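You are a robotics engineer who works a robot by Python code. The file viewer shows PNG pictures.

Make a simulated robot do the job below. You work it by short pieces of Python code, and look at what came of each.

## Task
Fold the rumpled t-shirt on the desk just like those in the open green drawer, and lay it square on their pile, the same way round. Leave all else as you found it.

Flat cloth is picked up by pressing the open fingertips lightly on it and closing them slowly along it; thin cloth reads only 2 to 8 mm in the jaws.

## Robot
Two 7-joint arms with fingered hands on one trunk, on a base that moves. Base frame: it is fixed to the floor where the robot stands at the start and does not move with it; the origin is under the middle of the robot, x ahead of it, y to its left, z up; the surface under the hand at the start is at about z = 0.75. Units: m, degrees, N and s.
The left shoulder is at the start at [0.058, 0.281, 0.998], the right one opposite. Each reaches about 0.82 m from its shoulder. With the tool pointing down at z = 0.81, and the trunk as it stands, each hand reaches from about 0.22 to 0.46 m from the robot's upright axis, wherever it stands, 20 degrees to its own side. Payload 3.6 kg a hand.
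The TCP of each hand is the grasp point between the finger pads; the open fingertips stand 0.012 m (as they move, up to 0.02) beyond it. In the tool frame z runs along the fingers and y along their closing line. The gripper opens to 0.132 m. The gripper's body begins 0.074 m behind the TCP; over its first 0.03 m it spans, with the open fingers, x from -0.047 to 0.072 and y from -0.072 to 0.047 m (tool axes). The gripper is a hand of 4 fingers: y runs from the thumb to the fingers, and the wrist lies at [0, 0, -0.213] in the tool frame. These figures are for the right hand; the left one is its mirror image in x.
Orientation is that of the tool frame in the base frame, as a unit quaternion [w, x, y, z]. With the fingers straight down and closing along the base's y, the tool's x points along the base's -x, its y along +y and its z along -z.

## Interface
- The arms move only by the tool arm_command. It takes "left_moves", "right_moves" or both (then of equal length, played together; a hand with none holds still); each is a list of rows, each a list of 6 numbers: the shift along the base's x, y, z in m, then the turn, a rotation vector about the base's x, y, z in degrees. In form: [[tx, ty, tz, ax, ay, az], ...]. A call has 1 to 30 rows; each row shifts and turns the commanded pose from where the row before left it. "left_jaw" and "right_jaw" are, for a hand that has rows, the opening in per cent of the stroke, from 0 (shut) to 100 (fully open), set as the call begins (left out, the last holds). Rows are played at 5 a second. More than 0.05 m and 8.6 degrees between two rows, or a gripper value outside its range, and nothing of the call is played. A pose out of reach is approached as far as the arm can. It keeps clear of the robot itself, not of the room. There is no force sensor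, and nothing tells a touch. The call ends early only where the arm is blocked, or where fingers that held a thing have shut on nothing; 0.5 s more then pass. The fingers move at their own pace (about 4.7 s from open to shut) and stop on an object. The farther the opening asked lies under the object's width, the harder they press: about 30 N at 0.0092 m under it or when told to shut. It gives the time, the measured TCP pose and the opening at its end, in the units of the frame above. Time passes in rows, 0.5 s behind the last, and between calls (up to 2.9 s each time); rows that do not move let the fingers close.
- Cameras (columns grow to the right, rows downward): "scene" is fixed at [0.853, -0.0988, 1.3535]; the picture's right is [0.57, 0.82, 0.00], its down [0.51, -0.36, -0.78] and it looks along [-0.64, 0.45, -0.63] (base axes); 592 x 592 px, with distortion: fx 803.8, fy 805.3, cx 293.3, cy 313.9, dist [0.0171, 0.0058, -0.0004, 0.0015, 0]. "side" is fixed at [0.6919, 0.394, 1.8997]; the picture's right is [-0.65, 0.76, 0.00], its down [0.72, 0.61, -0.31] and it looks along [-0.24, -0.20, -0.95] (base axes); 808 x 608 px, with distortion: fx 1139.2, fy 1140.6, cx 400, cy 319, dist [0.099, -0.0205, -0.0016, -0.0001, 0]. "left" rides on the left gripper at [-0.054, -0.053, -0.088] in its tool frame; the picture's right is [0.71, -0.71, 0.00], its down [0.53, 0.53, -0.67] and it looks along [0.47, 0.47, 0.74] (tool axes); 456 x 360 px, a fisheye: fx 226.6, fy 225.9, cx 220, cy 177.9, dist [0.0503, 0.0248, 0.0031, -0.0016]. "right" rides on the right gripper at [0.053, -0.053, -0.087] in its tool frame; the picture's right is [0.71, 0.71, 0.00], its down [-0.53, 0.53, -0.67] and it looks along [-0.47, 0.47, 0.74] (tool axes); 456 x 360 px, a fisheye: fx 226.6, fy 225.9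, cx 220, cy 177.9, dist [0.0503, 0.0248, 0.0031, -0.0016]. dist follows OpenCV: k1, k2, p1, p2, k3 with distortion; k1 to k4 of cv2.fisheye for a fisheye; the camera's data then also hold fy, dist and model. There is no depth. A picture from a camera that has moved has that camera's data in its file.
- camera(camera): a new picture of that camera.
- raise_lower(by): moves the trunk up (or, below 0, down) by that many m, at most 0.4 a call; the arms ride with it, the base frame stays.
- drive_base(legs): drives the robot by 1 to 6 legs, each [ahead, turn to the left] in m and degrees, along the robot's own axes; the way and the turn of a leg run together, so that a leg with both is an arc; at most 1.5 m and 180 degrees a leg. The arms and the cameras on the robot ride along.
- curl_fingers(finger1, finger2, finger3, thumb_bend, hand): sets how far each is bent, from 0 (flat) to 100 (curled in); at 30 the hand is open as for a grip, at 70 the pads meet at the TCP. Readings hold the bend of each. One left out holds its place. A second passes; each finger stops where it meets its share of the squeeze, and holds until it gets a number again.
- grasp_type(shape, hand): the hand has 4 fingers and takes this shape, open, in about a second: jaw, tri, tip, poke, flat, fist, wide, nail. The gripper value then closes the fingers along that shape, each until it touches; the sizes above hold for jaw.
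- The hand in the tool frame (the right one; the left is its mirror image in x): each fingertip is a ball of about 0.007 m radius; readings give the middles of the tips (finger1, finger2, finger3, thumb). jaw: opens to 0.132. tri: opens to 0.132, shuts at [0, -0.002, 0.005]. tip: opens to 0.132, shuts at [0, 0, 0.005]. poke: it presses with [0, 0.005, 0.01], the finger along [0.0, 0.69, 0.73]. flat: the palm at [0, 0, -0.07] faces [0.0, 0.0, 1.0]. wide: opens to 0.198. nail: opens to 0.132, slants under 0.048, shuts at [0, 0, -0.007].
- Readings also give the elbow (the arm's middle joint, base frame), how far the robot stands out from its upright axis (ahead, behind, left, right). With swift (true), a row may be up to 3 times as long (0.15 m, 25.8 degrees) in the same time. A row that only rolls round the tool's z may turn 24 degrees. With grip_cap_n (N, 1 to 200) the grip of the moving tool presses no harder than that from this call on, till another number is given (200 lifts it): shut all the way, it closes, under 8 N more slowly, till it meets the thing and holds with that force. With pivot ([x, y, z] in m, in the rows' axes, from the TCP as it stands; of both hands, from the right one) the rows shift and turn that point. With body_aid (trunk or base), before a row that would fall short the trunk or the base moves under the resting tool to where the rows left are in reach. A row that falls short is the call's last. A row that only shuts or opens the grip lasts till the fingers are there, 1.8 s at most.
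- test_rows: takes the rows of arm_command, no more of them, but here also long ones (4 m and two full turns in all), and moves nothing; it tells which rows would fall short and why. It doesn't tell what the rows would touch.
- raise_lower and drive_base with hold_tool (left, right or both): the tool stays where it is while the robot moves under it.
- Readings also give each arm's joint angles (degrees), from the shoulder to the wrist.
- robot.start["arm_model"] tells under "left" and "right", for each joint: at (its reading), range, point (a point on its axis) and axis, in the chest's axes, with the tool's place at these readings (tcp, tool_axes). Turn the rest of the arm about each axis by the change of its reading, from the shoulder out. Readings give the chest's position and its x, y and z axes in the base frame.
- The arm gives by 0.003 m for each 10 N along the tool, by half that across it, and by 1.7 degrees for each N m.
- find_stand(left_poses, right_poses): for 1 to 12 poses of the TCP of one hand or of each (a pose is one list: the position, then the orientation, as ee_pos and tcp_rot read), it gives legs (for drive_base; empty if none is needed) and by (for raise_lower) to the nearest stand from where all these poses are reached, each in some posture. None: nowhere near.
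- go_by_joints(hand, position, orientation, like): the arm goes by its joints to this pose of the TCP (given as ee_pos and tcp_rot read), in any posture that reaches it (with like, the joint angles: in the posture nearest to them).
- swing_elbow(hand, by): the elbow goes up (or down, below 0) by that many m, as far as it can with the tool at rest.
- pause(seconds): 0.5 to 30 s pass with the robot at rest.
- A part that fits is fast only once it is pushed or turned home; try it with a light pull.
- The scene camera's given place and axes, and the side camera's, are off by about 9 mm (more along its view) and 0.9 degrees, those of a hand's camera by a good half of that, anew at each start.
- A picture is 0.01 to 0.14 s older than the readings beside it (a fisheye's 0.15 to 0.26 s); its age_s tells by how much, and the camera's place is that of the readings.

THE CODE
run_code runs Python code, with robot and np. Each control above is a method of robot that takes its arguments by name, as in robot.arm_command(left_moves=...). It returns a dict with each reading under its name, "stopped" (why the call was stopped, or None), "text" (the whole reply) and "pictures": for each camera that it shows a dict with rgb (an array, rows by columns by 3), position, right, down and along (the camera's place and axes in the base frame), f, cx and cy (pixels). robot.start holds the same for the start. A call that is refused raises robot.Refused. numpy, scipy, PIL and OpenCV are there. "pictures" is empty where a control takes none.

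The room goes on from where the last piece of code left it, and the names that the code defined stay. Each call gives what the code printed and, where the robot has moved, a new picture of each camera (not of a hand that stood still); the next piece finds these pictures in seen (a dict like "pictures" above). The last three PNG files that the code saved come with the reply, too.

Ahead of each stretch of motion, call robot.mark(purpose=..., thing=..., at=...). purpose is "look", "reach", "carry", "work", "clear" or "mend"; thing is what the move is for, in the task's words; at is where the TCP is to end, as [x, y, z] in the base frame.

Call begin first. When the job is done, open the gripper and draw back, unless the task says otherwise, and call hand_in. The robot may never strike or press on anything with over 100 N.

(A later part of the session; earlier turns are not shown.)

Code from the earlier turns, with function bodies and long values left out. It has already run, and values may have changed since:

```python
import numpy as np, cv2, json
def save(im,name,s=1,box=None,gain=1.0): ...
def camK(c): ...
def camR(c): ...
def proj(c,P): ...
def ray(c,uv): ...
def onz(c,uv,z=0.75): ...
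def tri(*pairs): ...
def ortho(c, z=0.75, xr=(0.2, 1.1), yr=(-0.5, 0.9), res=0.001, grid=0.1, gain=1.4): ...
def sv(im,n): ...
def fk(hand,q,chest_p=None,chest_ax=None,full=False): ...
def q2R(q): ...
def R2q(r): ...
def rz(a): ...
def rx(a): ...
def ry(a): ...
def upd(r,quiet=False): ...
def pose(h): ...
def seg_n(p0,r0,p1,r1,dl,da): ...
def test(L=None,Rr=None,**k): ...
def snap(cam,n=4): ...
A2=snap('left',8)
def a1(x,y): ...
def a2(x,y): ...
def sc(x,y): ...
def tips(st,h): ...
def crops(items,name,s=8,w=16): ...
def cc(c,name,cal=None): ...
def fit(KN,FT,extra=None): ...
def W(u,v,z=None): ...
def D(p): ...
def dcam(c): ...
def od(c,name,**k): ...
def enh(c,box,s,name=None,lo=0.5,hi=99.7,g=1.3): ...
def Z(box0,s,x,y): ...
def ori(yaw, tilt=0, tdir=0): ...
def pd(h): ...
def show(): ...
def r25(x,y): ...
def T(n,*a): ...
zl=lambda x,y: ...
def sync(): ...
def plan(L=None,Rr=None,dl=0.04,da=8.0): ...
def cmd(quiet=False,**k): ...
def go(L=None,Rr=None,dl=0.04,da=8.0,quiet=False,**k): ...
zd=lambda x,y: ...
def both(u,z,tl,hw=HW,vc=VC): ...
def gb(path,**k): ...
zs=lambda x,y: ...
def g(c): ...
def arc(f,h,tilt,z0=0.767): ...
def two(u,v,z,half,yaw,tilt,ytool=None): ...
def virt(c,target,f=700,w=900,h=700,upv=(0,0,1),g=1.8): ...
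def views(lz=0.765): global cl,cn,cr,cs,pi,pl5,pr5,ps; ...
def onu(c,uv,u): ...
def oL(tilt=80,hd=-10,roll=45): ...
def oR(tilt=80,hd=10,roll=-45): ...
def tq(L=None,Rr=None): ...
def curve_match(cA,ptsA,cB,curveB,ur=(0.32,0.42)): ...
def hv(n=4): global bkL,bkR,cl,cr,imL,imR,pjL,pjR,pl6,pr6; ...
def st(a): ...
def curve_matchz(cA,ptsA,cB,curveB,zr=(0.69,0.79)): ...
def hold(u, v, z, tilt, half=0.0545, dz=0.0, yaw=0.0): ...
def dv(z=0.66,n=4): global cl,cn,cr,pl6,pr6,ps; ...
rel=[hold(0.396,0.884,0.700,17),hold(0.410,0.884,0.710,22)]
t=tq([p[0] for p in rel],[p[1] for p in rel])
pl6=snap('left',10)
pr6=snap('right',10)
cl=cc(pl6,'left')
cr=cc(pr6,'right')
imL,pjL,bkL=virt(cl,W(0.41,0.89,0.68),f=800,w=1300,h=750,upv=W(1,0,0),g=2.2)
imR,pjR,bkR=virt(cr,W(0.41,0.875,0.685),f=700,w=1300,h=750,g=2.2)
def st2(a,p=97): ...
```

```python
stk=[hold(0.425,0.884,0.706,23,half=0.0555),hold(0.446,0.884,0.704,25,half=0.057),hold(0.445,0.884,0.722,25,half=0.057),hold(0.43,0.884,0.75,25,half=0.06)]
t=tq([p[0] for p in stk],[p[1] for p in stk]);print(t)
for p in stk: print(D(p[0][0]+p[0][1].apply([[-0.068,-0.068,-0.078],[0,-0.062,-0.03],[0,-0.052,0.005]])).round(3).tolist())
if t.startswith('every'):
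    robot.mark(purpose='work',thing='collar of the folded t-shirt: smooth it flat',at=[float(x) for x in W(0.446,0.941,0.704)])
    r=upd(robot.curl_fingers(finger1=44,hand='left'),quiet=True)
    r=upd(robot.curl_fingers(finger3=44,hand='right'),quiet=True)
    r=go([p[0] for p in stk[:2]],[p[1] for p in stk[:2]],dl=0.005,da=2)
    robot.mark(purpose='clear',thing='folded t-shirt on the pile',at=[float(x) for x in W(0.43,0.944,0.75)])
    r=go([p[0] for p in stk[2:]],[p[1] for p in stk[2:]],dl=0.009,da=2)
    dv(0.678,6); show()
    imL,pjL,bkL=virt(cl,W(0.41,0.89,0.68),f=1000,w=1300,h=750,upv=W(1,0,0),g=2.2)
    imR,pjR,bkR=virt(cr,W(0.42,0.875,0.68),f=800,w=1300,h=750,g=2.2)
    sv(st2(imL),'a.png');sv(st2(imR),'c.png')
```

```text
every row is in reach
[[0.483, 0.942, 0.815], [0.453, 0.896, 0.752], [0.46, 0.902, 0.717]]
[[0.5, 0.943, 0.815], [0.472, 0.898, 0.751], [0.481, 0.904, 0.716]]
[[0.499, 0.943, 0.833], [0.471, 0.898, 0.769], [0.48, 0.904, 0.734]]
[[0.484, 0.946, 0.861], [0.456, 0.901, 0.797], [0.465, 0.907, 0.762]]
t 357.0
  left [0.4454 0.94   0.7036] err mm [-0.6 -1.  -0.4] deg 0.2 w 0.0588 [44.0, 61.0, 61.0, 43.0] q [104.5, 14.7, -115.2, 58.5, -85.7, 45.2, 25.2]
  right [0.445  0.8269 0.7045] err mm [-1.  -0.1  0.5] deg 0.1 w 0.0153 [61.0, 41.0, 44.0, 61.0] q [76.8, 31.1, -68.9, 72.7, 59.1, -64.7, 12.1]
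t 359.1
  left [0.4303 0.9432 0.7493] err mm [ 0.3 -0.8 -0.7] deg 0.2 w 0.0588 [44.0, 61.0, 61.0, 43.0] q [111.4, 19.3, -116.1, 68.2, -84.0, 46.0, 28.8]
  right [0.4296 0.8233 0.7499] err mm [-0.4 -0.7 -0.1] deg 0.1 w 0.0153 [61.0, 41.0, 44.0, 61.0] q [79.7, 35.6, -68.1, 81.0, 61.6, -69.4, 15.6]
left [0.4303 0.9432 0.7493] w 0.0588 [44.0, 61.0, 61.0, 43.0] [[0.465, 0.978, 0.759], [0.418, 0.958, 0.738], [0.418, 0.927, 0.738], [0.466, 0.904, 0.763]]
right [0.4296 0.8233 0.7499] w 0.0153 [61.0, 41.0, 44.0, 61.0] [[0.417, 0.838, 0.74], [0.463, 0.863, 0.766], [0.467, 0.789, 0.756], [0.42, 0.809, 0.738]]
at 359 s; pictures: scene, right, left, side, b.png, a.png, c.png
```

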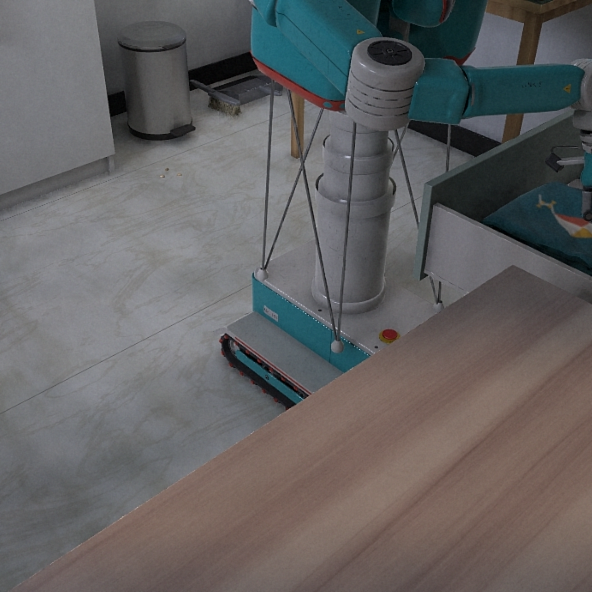

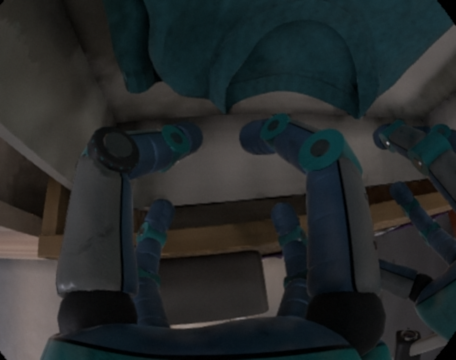

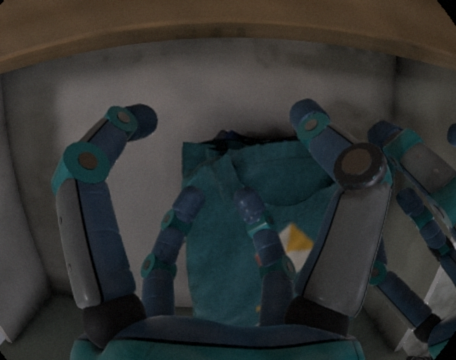

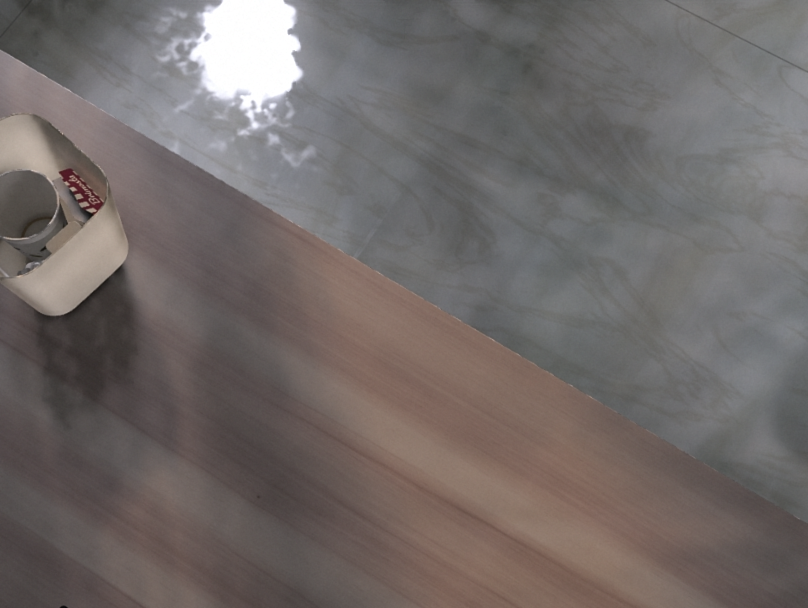

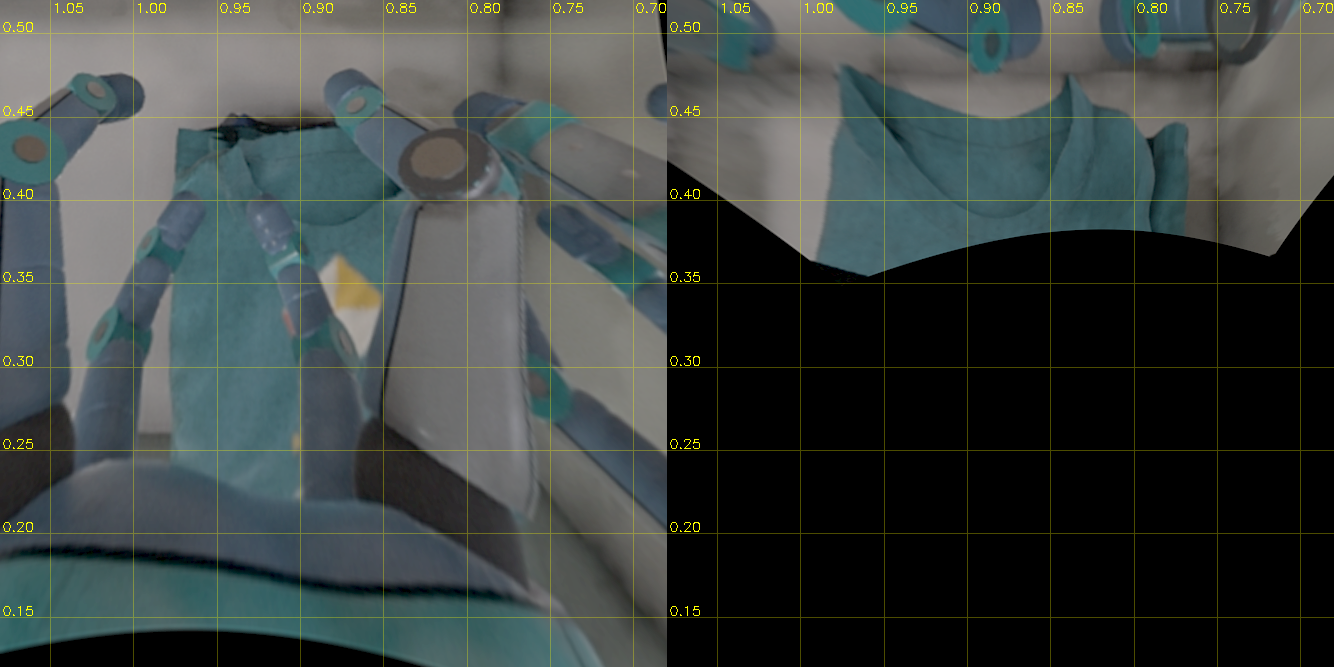

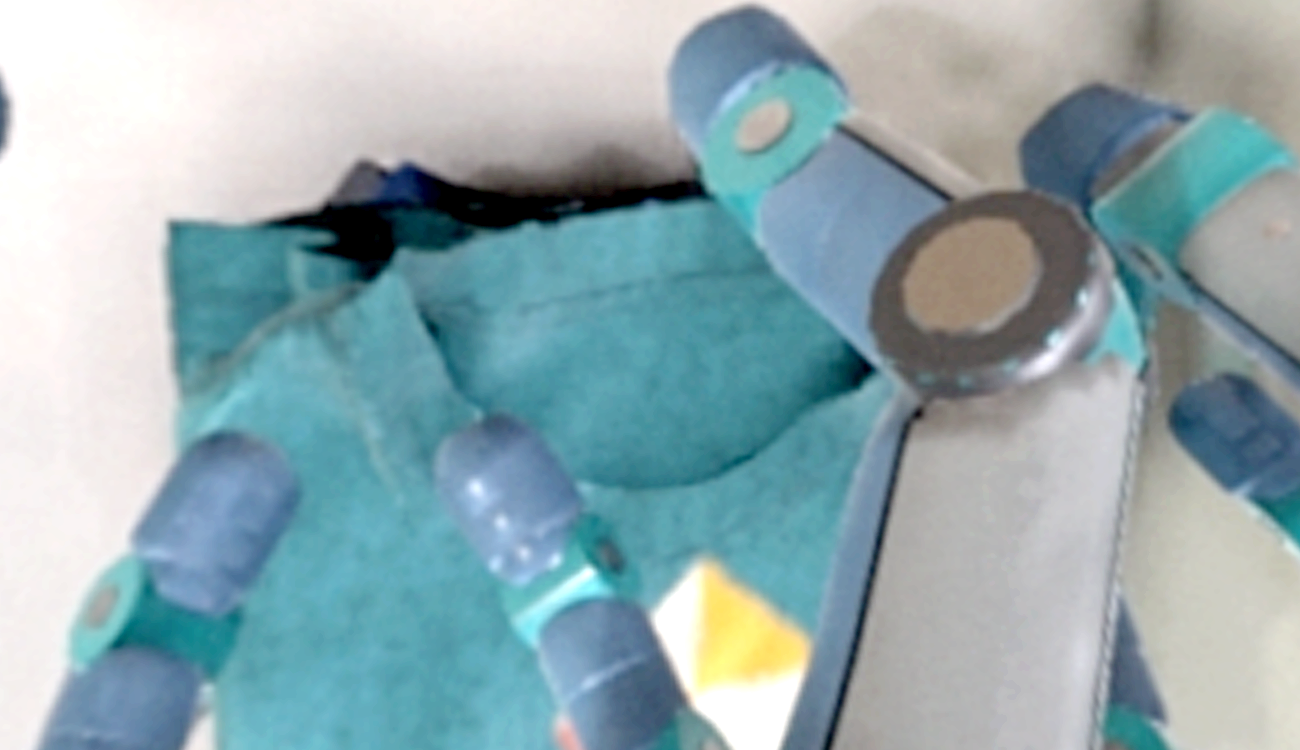

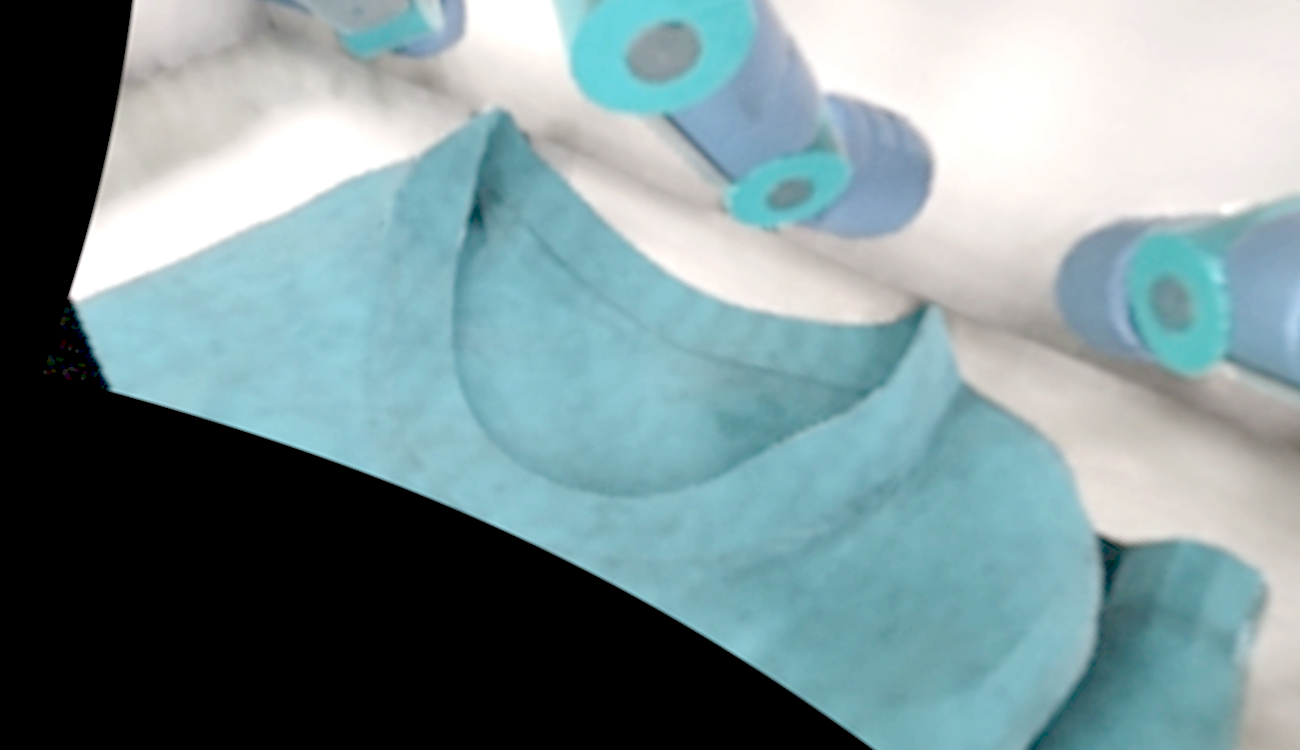

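```python
T('L neck pt',(cl,bkL((398,250))),(cr,bkR((497,108))))
T('L rib/shoulder',(cl,bkL((325,318))),(cr,bkR((415,160))))
Lc=[bkL(p) for p in [(398,250),(470,238),(540,222),(620,208),(700,197)]]
print('back collar');curve_matchz(cr,[bkR(p) for p in [(560,175),(640,250),(720,300)]],cl,Lc,zr=(0.66,0.73))
Lc=[bkL(p) for p in [(430,330),(480,410),(580,482),(650,488),(740,462),(810,410),(870,372)]]
print('front neckline');curve_matchz(cr,[bkR(p) for p in [(457,300),(490,440),(560,485),(640,496),(740,462)]],cl,Lc,zr=(0.66,0.73))
for z in (0.67,0.68,0.69): print(z,D(onz(cr,[bkR(p) for p in [(932,306),(1060,455),(1265,590)]],z)).round(3).tolist())
CL1,CR1=cl,cr;bk1=(bkL,bkR)
```

```text
L neck pt [0.443 0.936 0.707] [0.0021 0.0021]
L rib/shoulder [0.429 0.949 0.696] [0.0004 0.0004]
back collar
   0.0 [0.443 0.916 0.698]
   0.2 [0.444 0.895 0.686]
   5.6 [0.447 0.876 0.679]
front neckline
   0.1 [0.397 0.899 0.703]
   0.3 [0.388 0.887 0.683]
   0.2 [0.389 0.872 0.68 ]
   0.1 [0.396 0.859 0.679]
   0.4 [0.408 0.847 0.687]
0.67 [[0.485, 0.841, 0.67], [0.458, 0.803, 0.67], [0.45, 0.765, 0.67]]
0.68 [[0.473, 0.838, 0.68], [0.448, 0.803, 0.68], [0.441, 0.769, 0.68]]
0.69 [[0.461, 0.836, 0.69], [0.438, 0.804, 0.69], [0.431, 0.772, 0.69]]
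at 359 s; pictures: none, as the robot has not moved
```

```python
pl6=snap('left',10);ps=snap('scene',10);cl=cc(pl6,'left');cn=cc(ps,'scene')
save(ps,'a.png',8,box=(465,160,592,285),gain=1.9)
save(pl6,'b.png',4.5,box=(160,110,420,345),gain=2.0)
imL,pjL,bkL=virt(cl,W(0.435,0.94,0.69),f=2400,w=1000,h=700,upv=W(1,0,0),g=2.6)
sv(st2(imL,90),'c.png')
```

```text
at 359 s; pictures: a.png, b.png, c.png
```

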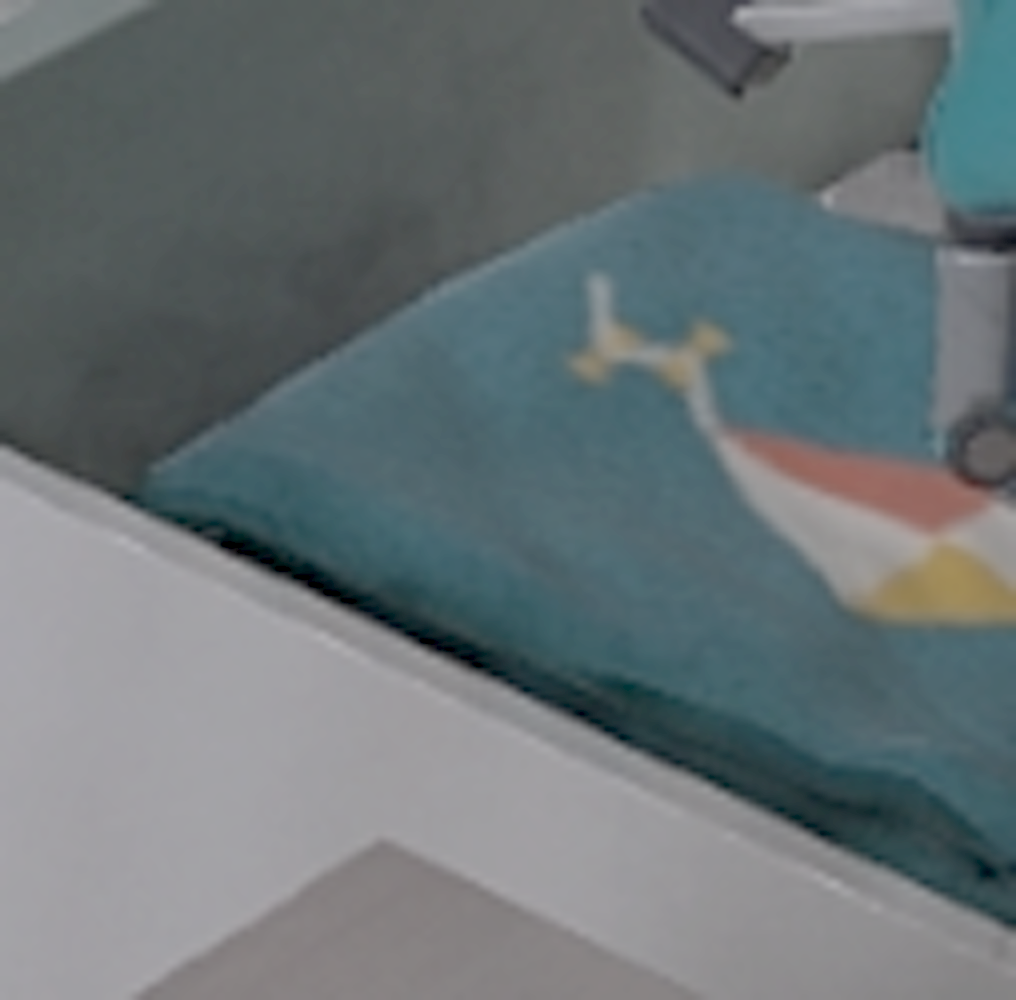

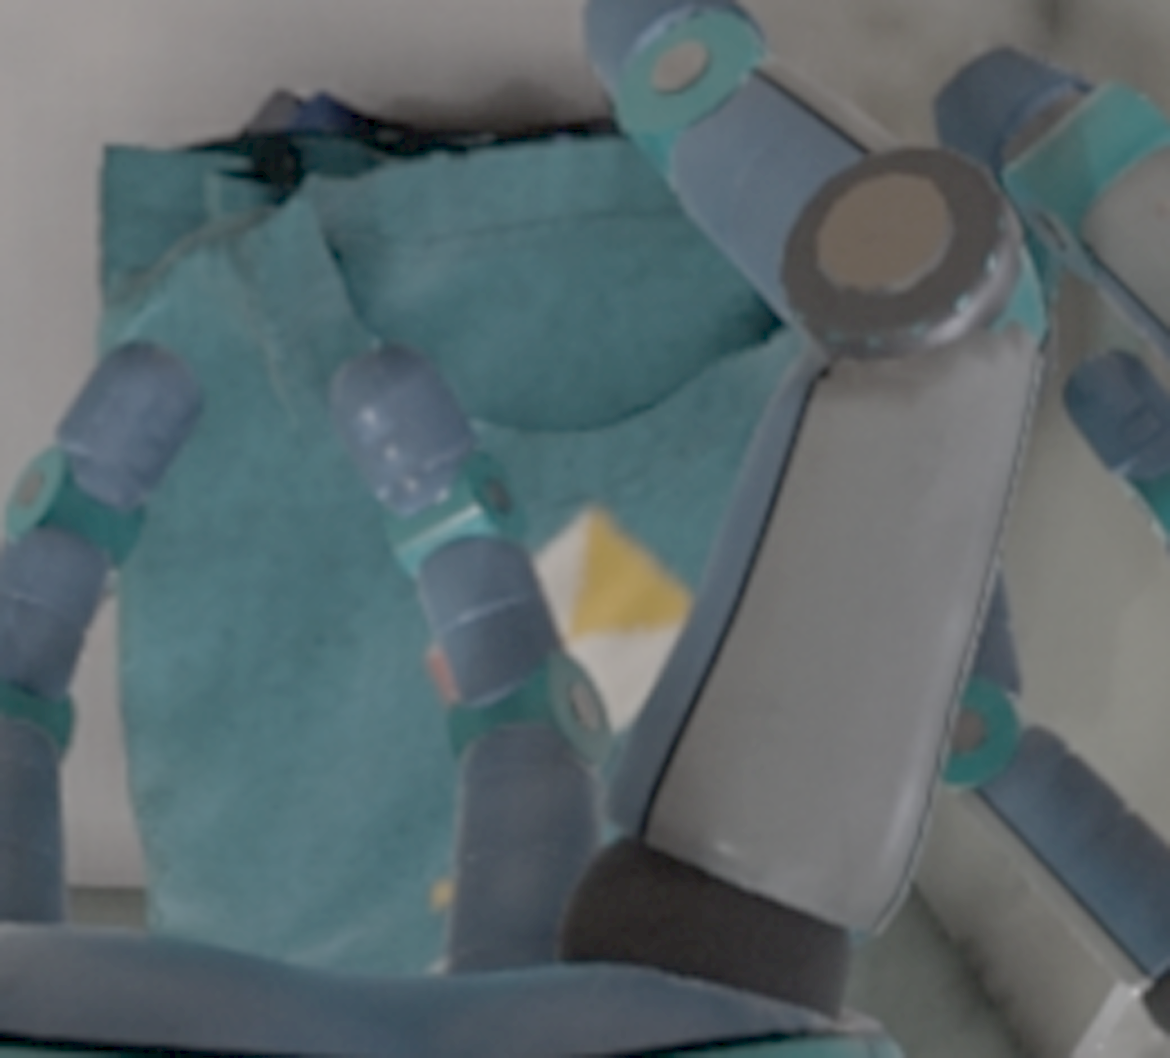

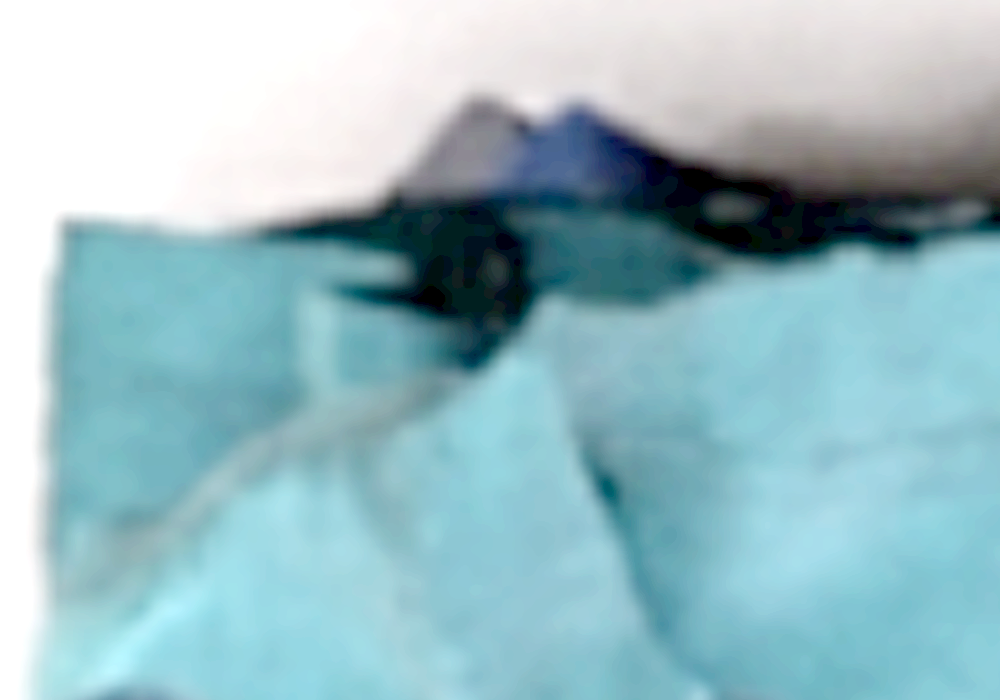

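```python
def h2(uL,vL,zL,tL,uR,vR,zR,tR):
    return (W(uL,vL,zL),hold(0,0,0,tL)[0][1]),(W(uR,vR,zR),hold(0,0,0,tR)[1][1])
pat=[h2(0.435,0.941,0.718,30,0.440,0.829,0.714,25),h2(0.446,0.940,0.683,32,0.452,0.830,0.682,25)]
off=[h2(0.447,0.940,0.71,32,0.452,0.830,0.708,25),h2(0.432,0.944,0.755,28,0.433,0.823,0.755,25)]
t=tq([p[0] for p in pat+off],[p[1] for p in pat+off]);print(t)
p=pat[1];print(D(p[0][0]+p[0][1].apply([[-0.068,-0.068,-0.078],[0,-0.062,-0.03]])).round(3).tolist(),D(p[1][0]+p[1][1].apply([[0.068,-0.068,-0.078],[0,0.062,-0.03],[-0.047,0.047,-0.074]])).round(3).tolist())
if t.startswith('every'):
    robot.mark(purpose='work',thing='collar of the folded t-shirt: press it flat',at=[float(x) for x in W(0.446,0.94,0.683)])
    r=upd(robot.curl_fingers(finger2=66,finger3=66,hand='left'),quiet=True)
    r=upd(robot.curl_fingers(finger1=66,thumb_bend=66,hand='right'),quiet=True)
    r=go([p[0] for p in pat],[p[1] for p in pat],dl=0.008,da=2)
    robot.mark(purpose='clear',thing='folded t-shirt on the pile',at=[float(x) for x in W(0.432,0.944,0.755)])
    r=go([p[0] for p in off],[p[1] for p in off],dl=0.009,da=2)
    dv(0.678,8); show()
    imL,pjL,bkL=virt(cl,W(0.41,0.89,0.68),f=1000,w=1300,h=750,upv=W(1,0,0),g=2.2)
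    imR,pjR,bkR=virt(cr,W(0.42,0.875,0.68),f=800,w=1300,h=750,g=2.2)
    sv(st2(imL),'a.png');sv(st2(imR),'c.png')
```

```text
every row is in reach
[[0.486, 0.942, 0.8], [0.466, 0.897, 0.733]] [[0.332, 0.817, 0.711], [0.476, 0.87, 0.733], [0.481, 0.821, 0.777]]
t 363.3
  left [0.4463 0.9391 0.6828] err mm [ 0.3 -0.9 -0.2] deg 0.2 w 0.0588 [44.0, 66.0, 66.0, 43.0] q [105.3, 12.4, -122.8, 62.8, -97.6, 38.1, 41.8]
  right [0.4513 0.8288 0.682 ] err mm [-0.7 -1.2 -0. ] deg 0.2 w 0.0041 [66.0, 41.0, 44.0, 66.0] q [75.6, 28.5, -70.0, 67.9, 58.5, -61.8, 10.6]
t 365.8
  left [0.4321 0.943  0.754 ] err mm [ 0.1 -1.  -1. ] deg 0.4 w 0.0588 [44.0, 66.0, 66.0, 43.0] q [112.7, 20.0, -117.0, 71.2, -88.6, 44.3, 33.8]
  right [0.4316 0.8225 0.7547] err mm [-1.4 -0.5 -0.3] deg 0.1 w 0.0037 [66.0, 41.0, 44.0, 66.0] q [80.4, 35.9, -68.0, 80.9, 62.4, -69.7, 15.2]
left [0.4321 0.943  0.754 ] w 0.0588 [44.0, 66.0, 66.0, 43.0] [[0.466, 0.977, 0.765], [0.425, 0.953, 0.744], [0.426, 0.934, 0.745], [0.467, 0.903, 0.769]]
right [0.4316 0.8225 0.7547] w 0.0037 [66.0, 41.0, 44.0, 66.0] [[0.424, 0.832, 0.747], [0.465, 0.862, 0.771], [0.469, 0.789, 0.761], [0.426, 0.813, 0.745]]
at 366 s; pictures: scene, right, left, side, b.png, a.png, c.png
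```

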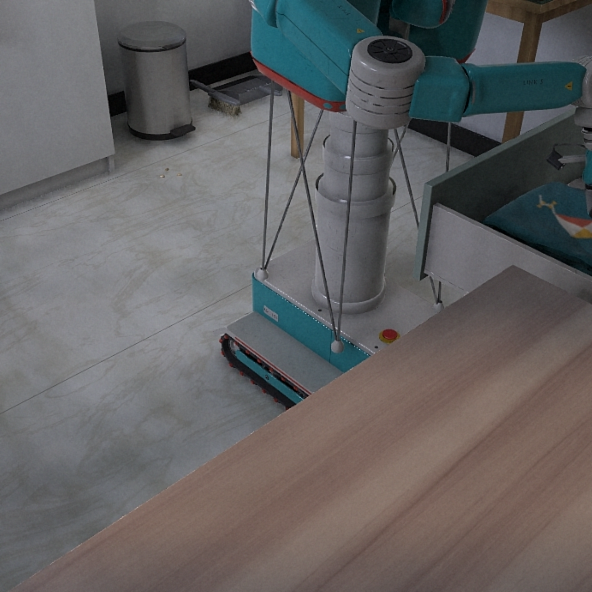

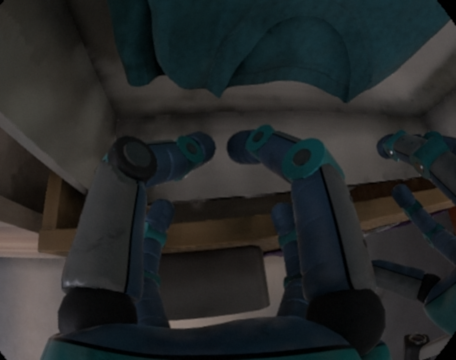

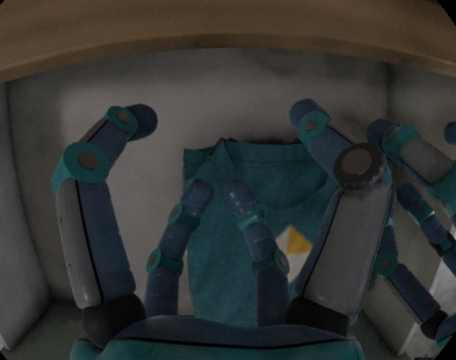

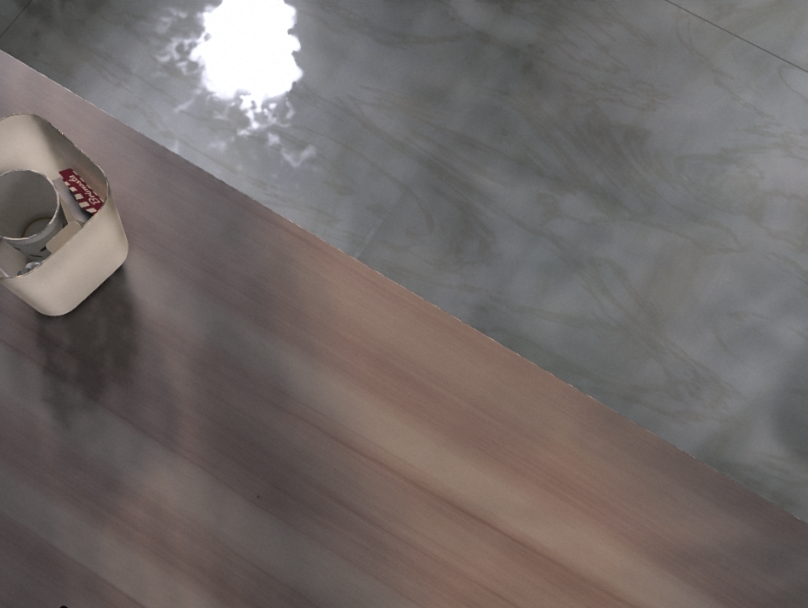

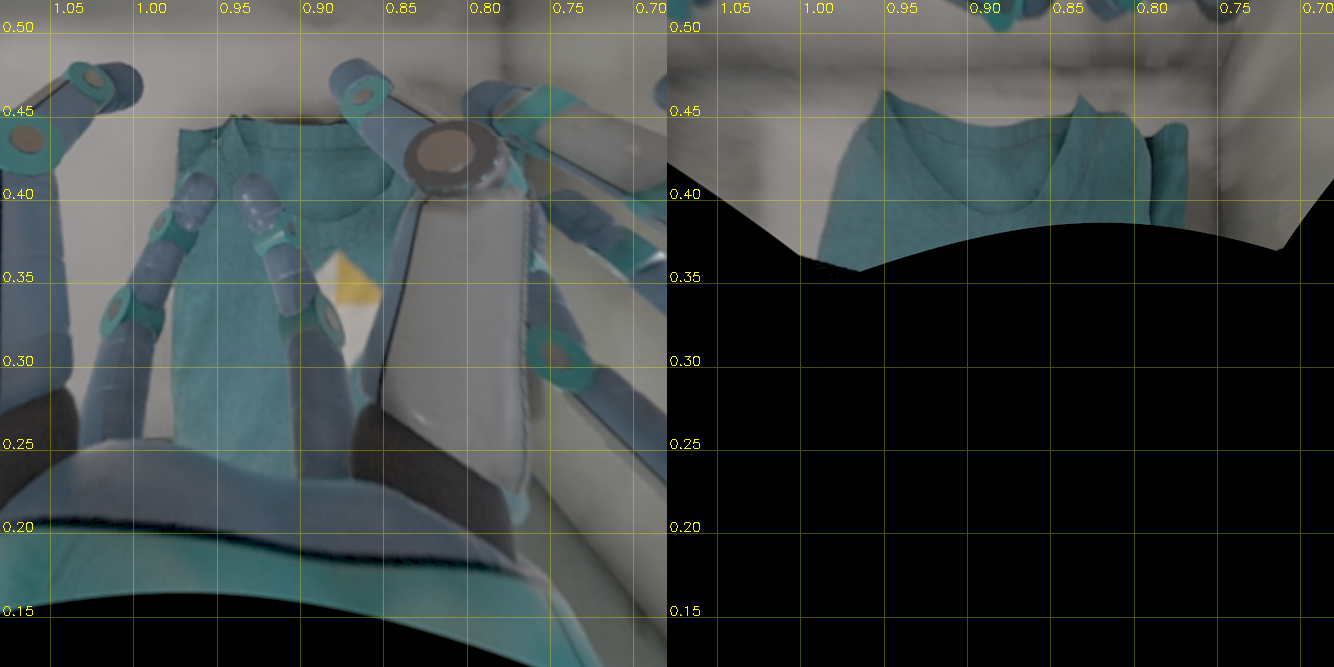

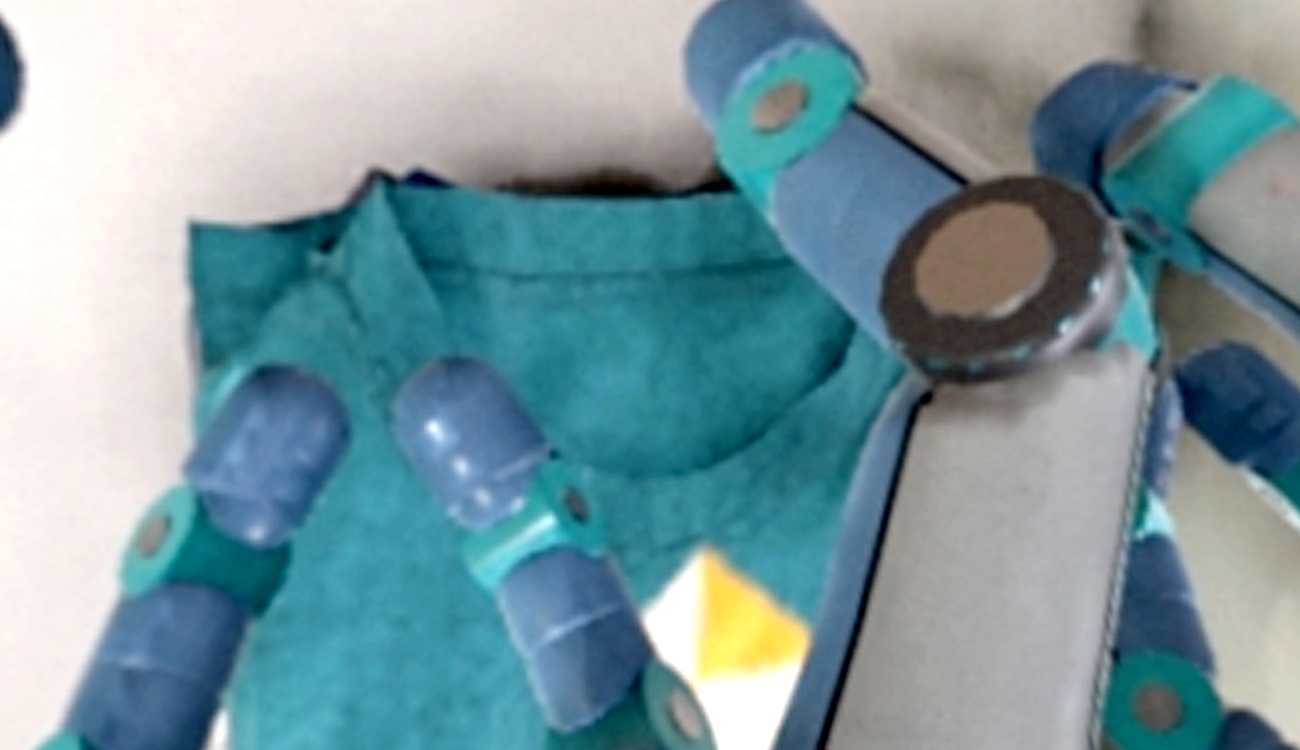

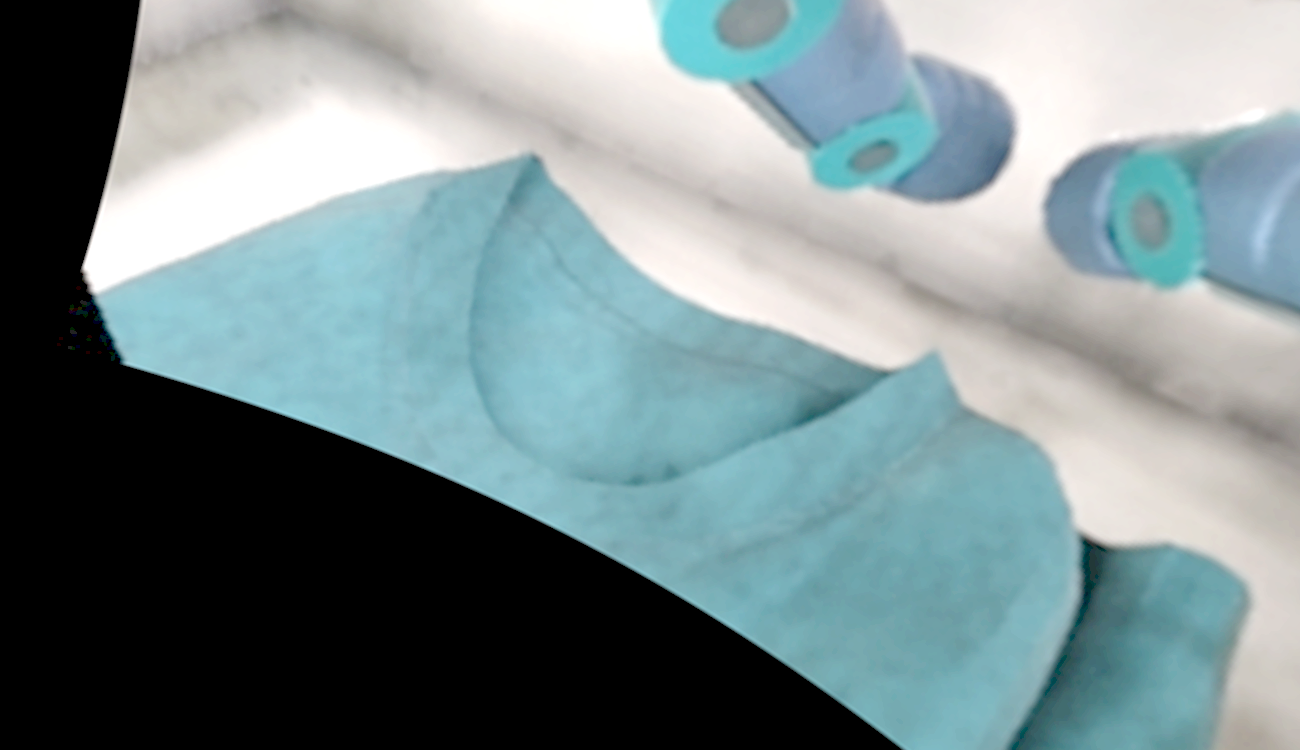

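```python
T('L neck pt',(cl,bkL((381,186))),(cr,bkR((534,154))))
w1=h2(0.405,0.968,0.825,26,0.395,0.775,0.825,24);w2=h2(0.36,0.985,0.95,22,0.31,0.70,0.95,20)
t=tq([w1[0],w2[0]],[w1[1],w2[1]]);print(t)
if t.startswith('every'):
    robot.mark(purpose='clear',thing='folded t-shirt on the pile',at=[float(x) for x in W(0.36,0.985,0.95)])
    r=go([w1[0]],[w1[1]],dl=0.02,da=3,quiet=True)
    r=go([w2[0]],[w2[1]],dl=0.018,da=3,left_jaw=100,right_jaw=100)
    pl6=snap('left',8);pr6=snap('right',6);ps=snap('scene',8);cl=cc(pl6,'left');cr=cc(pr6,'right');cn=cc(ps,'scene')
    sv(np.hstack([od(pl6,'left',z=0.678,xr=(0.15,0.52),yr=(0.70,1.05),res=0.0006,grid=0.05,gain=2.1),od(A2,'left',z=0.656,xr=(0.15,0.52),yr=(0.70,1.05),res=0.0006,gain=1.6,grid=0.05)]),'a.png')
    save(pl6,'b.png',4,box=(140,20,420,260),gain=2.0)
    save(ps,'c.png',5,box=(400,90,592,300),gain=1.7); show()
```

```text
L neck pt [0.451 0.938 0.69 ] [0.0028 0.0028]
every row is in reach
t 369.7
  left [0.3601 0.984  0.9497] err mm [ 0.1 -1.  -0.3] deg 0.3 w 0.1319 [5.0, 30.0, 4.0, 30.0] q [132.2, 39.9, -108.3, 88.7, -69.9, 62.1, 23.3]
  right [0.3091 0.6998 0.9504] err mm [-0.9 -0.2  0.4] deg 0.2 w 0.1306 [6.0, 29.0, 6.0, 31.0] q [88.1, 67.6, -52.0, 111.3, 90.2, -90.1, 16.3]
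left [0.3601 0.984  0.9497] w 0.1319 [5.0, 30.0, 4.0, 30.0] [[0.42, 1.053, 0.982], [0.315, 1.036, 0.923], [0.292, 0.915, 0.935], [0.409, 0.933, 0.965]]
right [0.3091 0.6998 0.9504] w 0.1306 [6.0, 29.0, 6.0, 31.0] [[0.239, 0.763, 0.943], [0.356, 0.752, 0.97], [0.374, 0.634, 0.974], [0.266, 0.648, 0.921]]
at 370 s; pictures: scene, right, left, side, a.png, b.png, c.png
```

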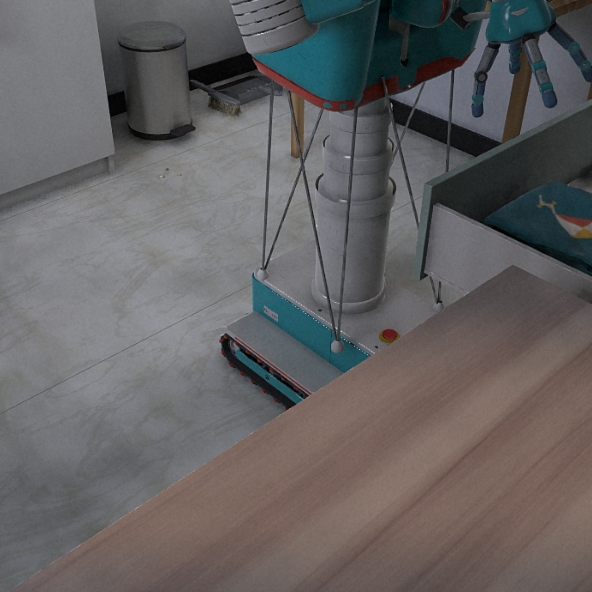

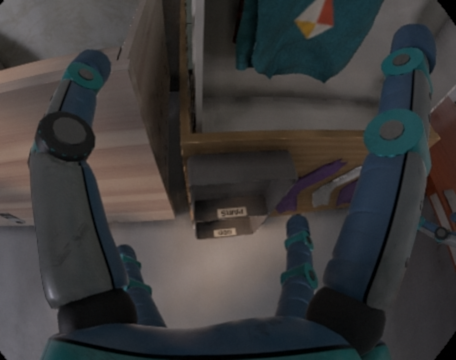

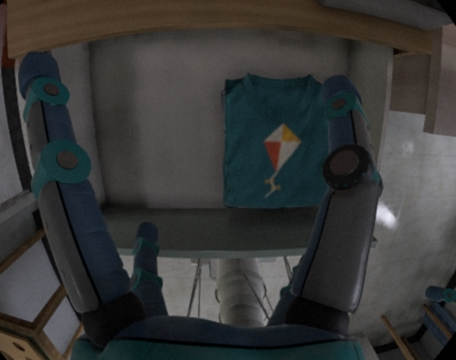

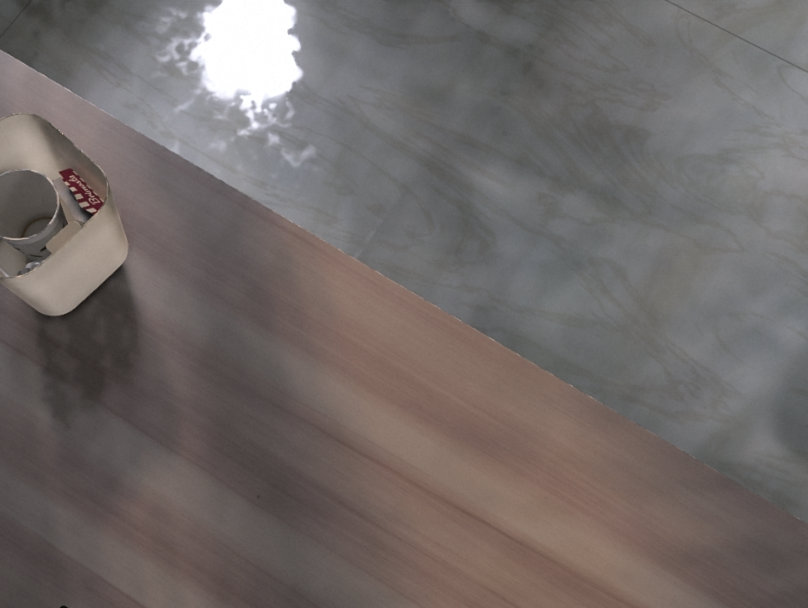

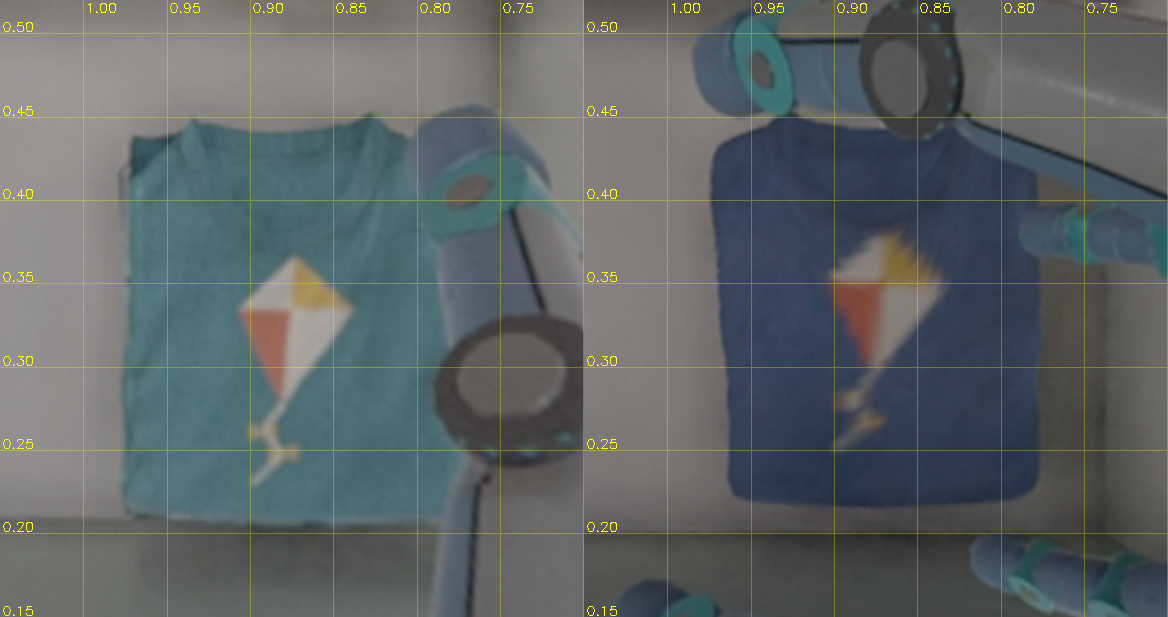

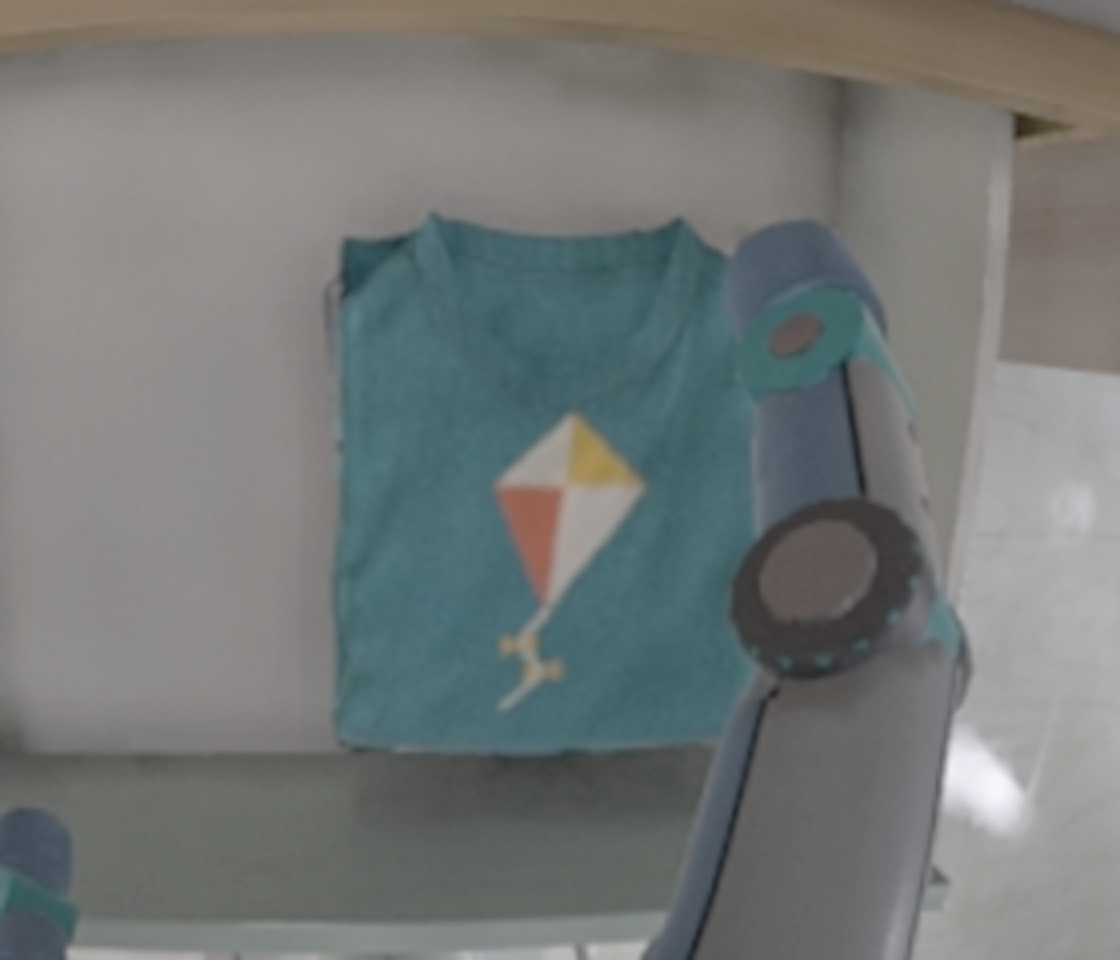

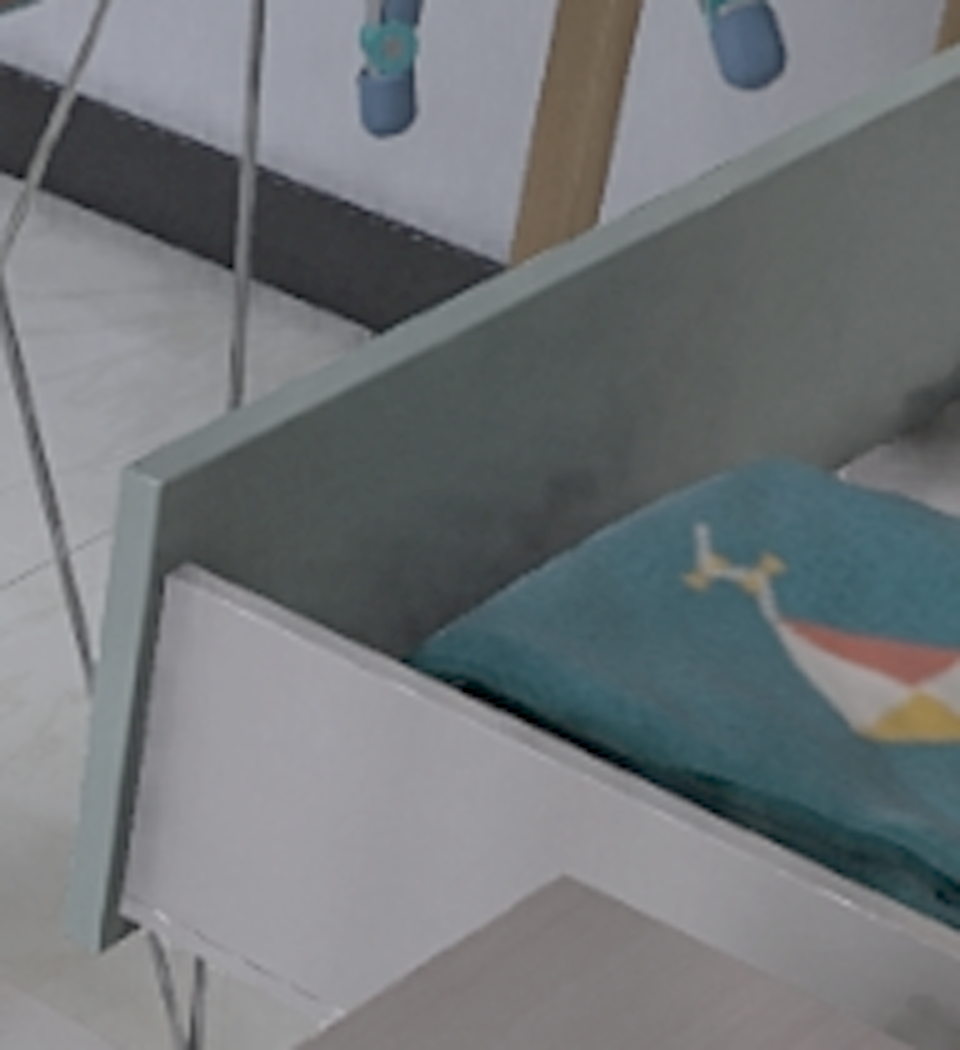

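```python
sv(od(pr6,'right',z=0.67,xr=(0.25,0.55),yr=(0.66,1.05),res=0.0005,grid=0.05,gain=2.2),'a.png')
save(pr6,'b.png',5,box=(190,0,410,140),gain=2.2)
```

```text
at 370 s; pictures: a.png, b.png
```

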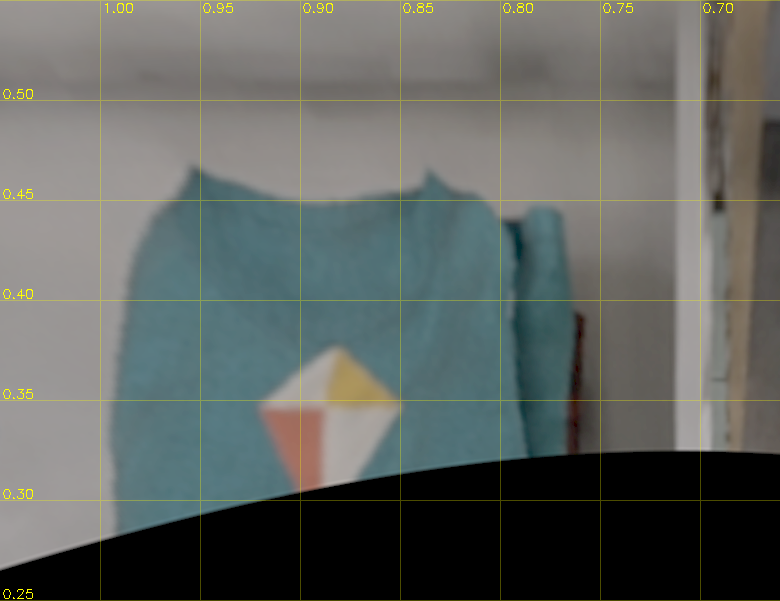

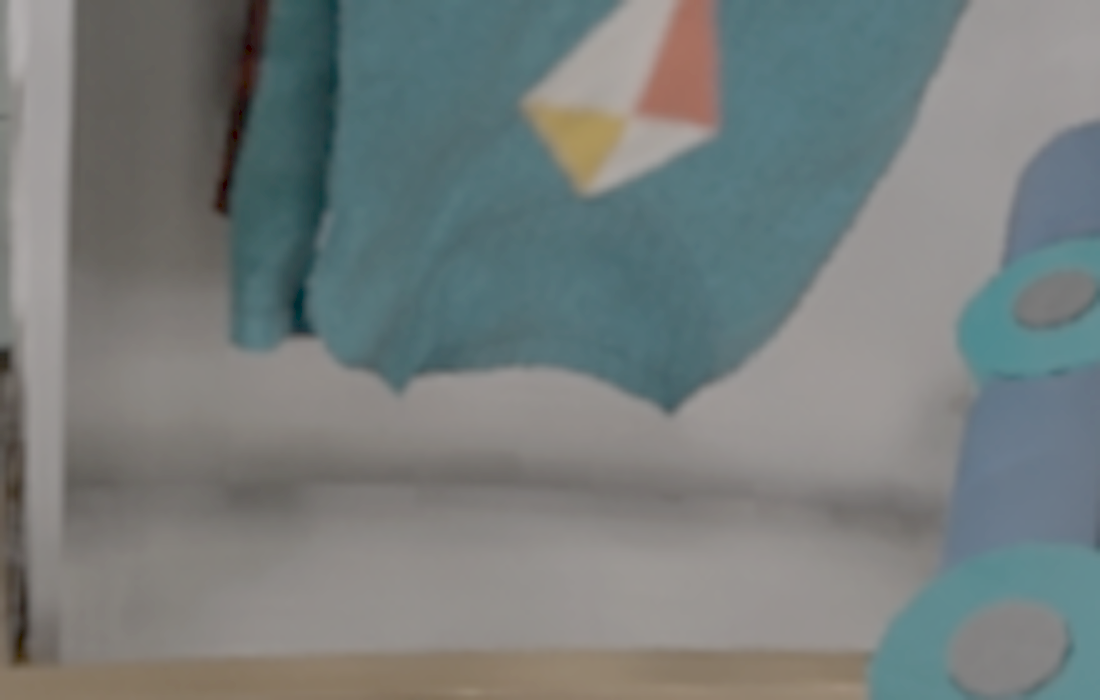

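Request:
hand_in()

```text
Handed in.
```

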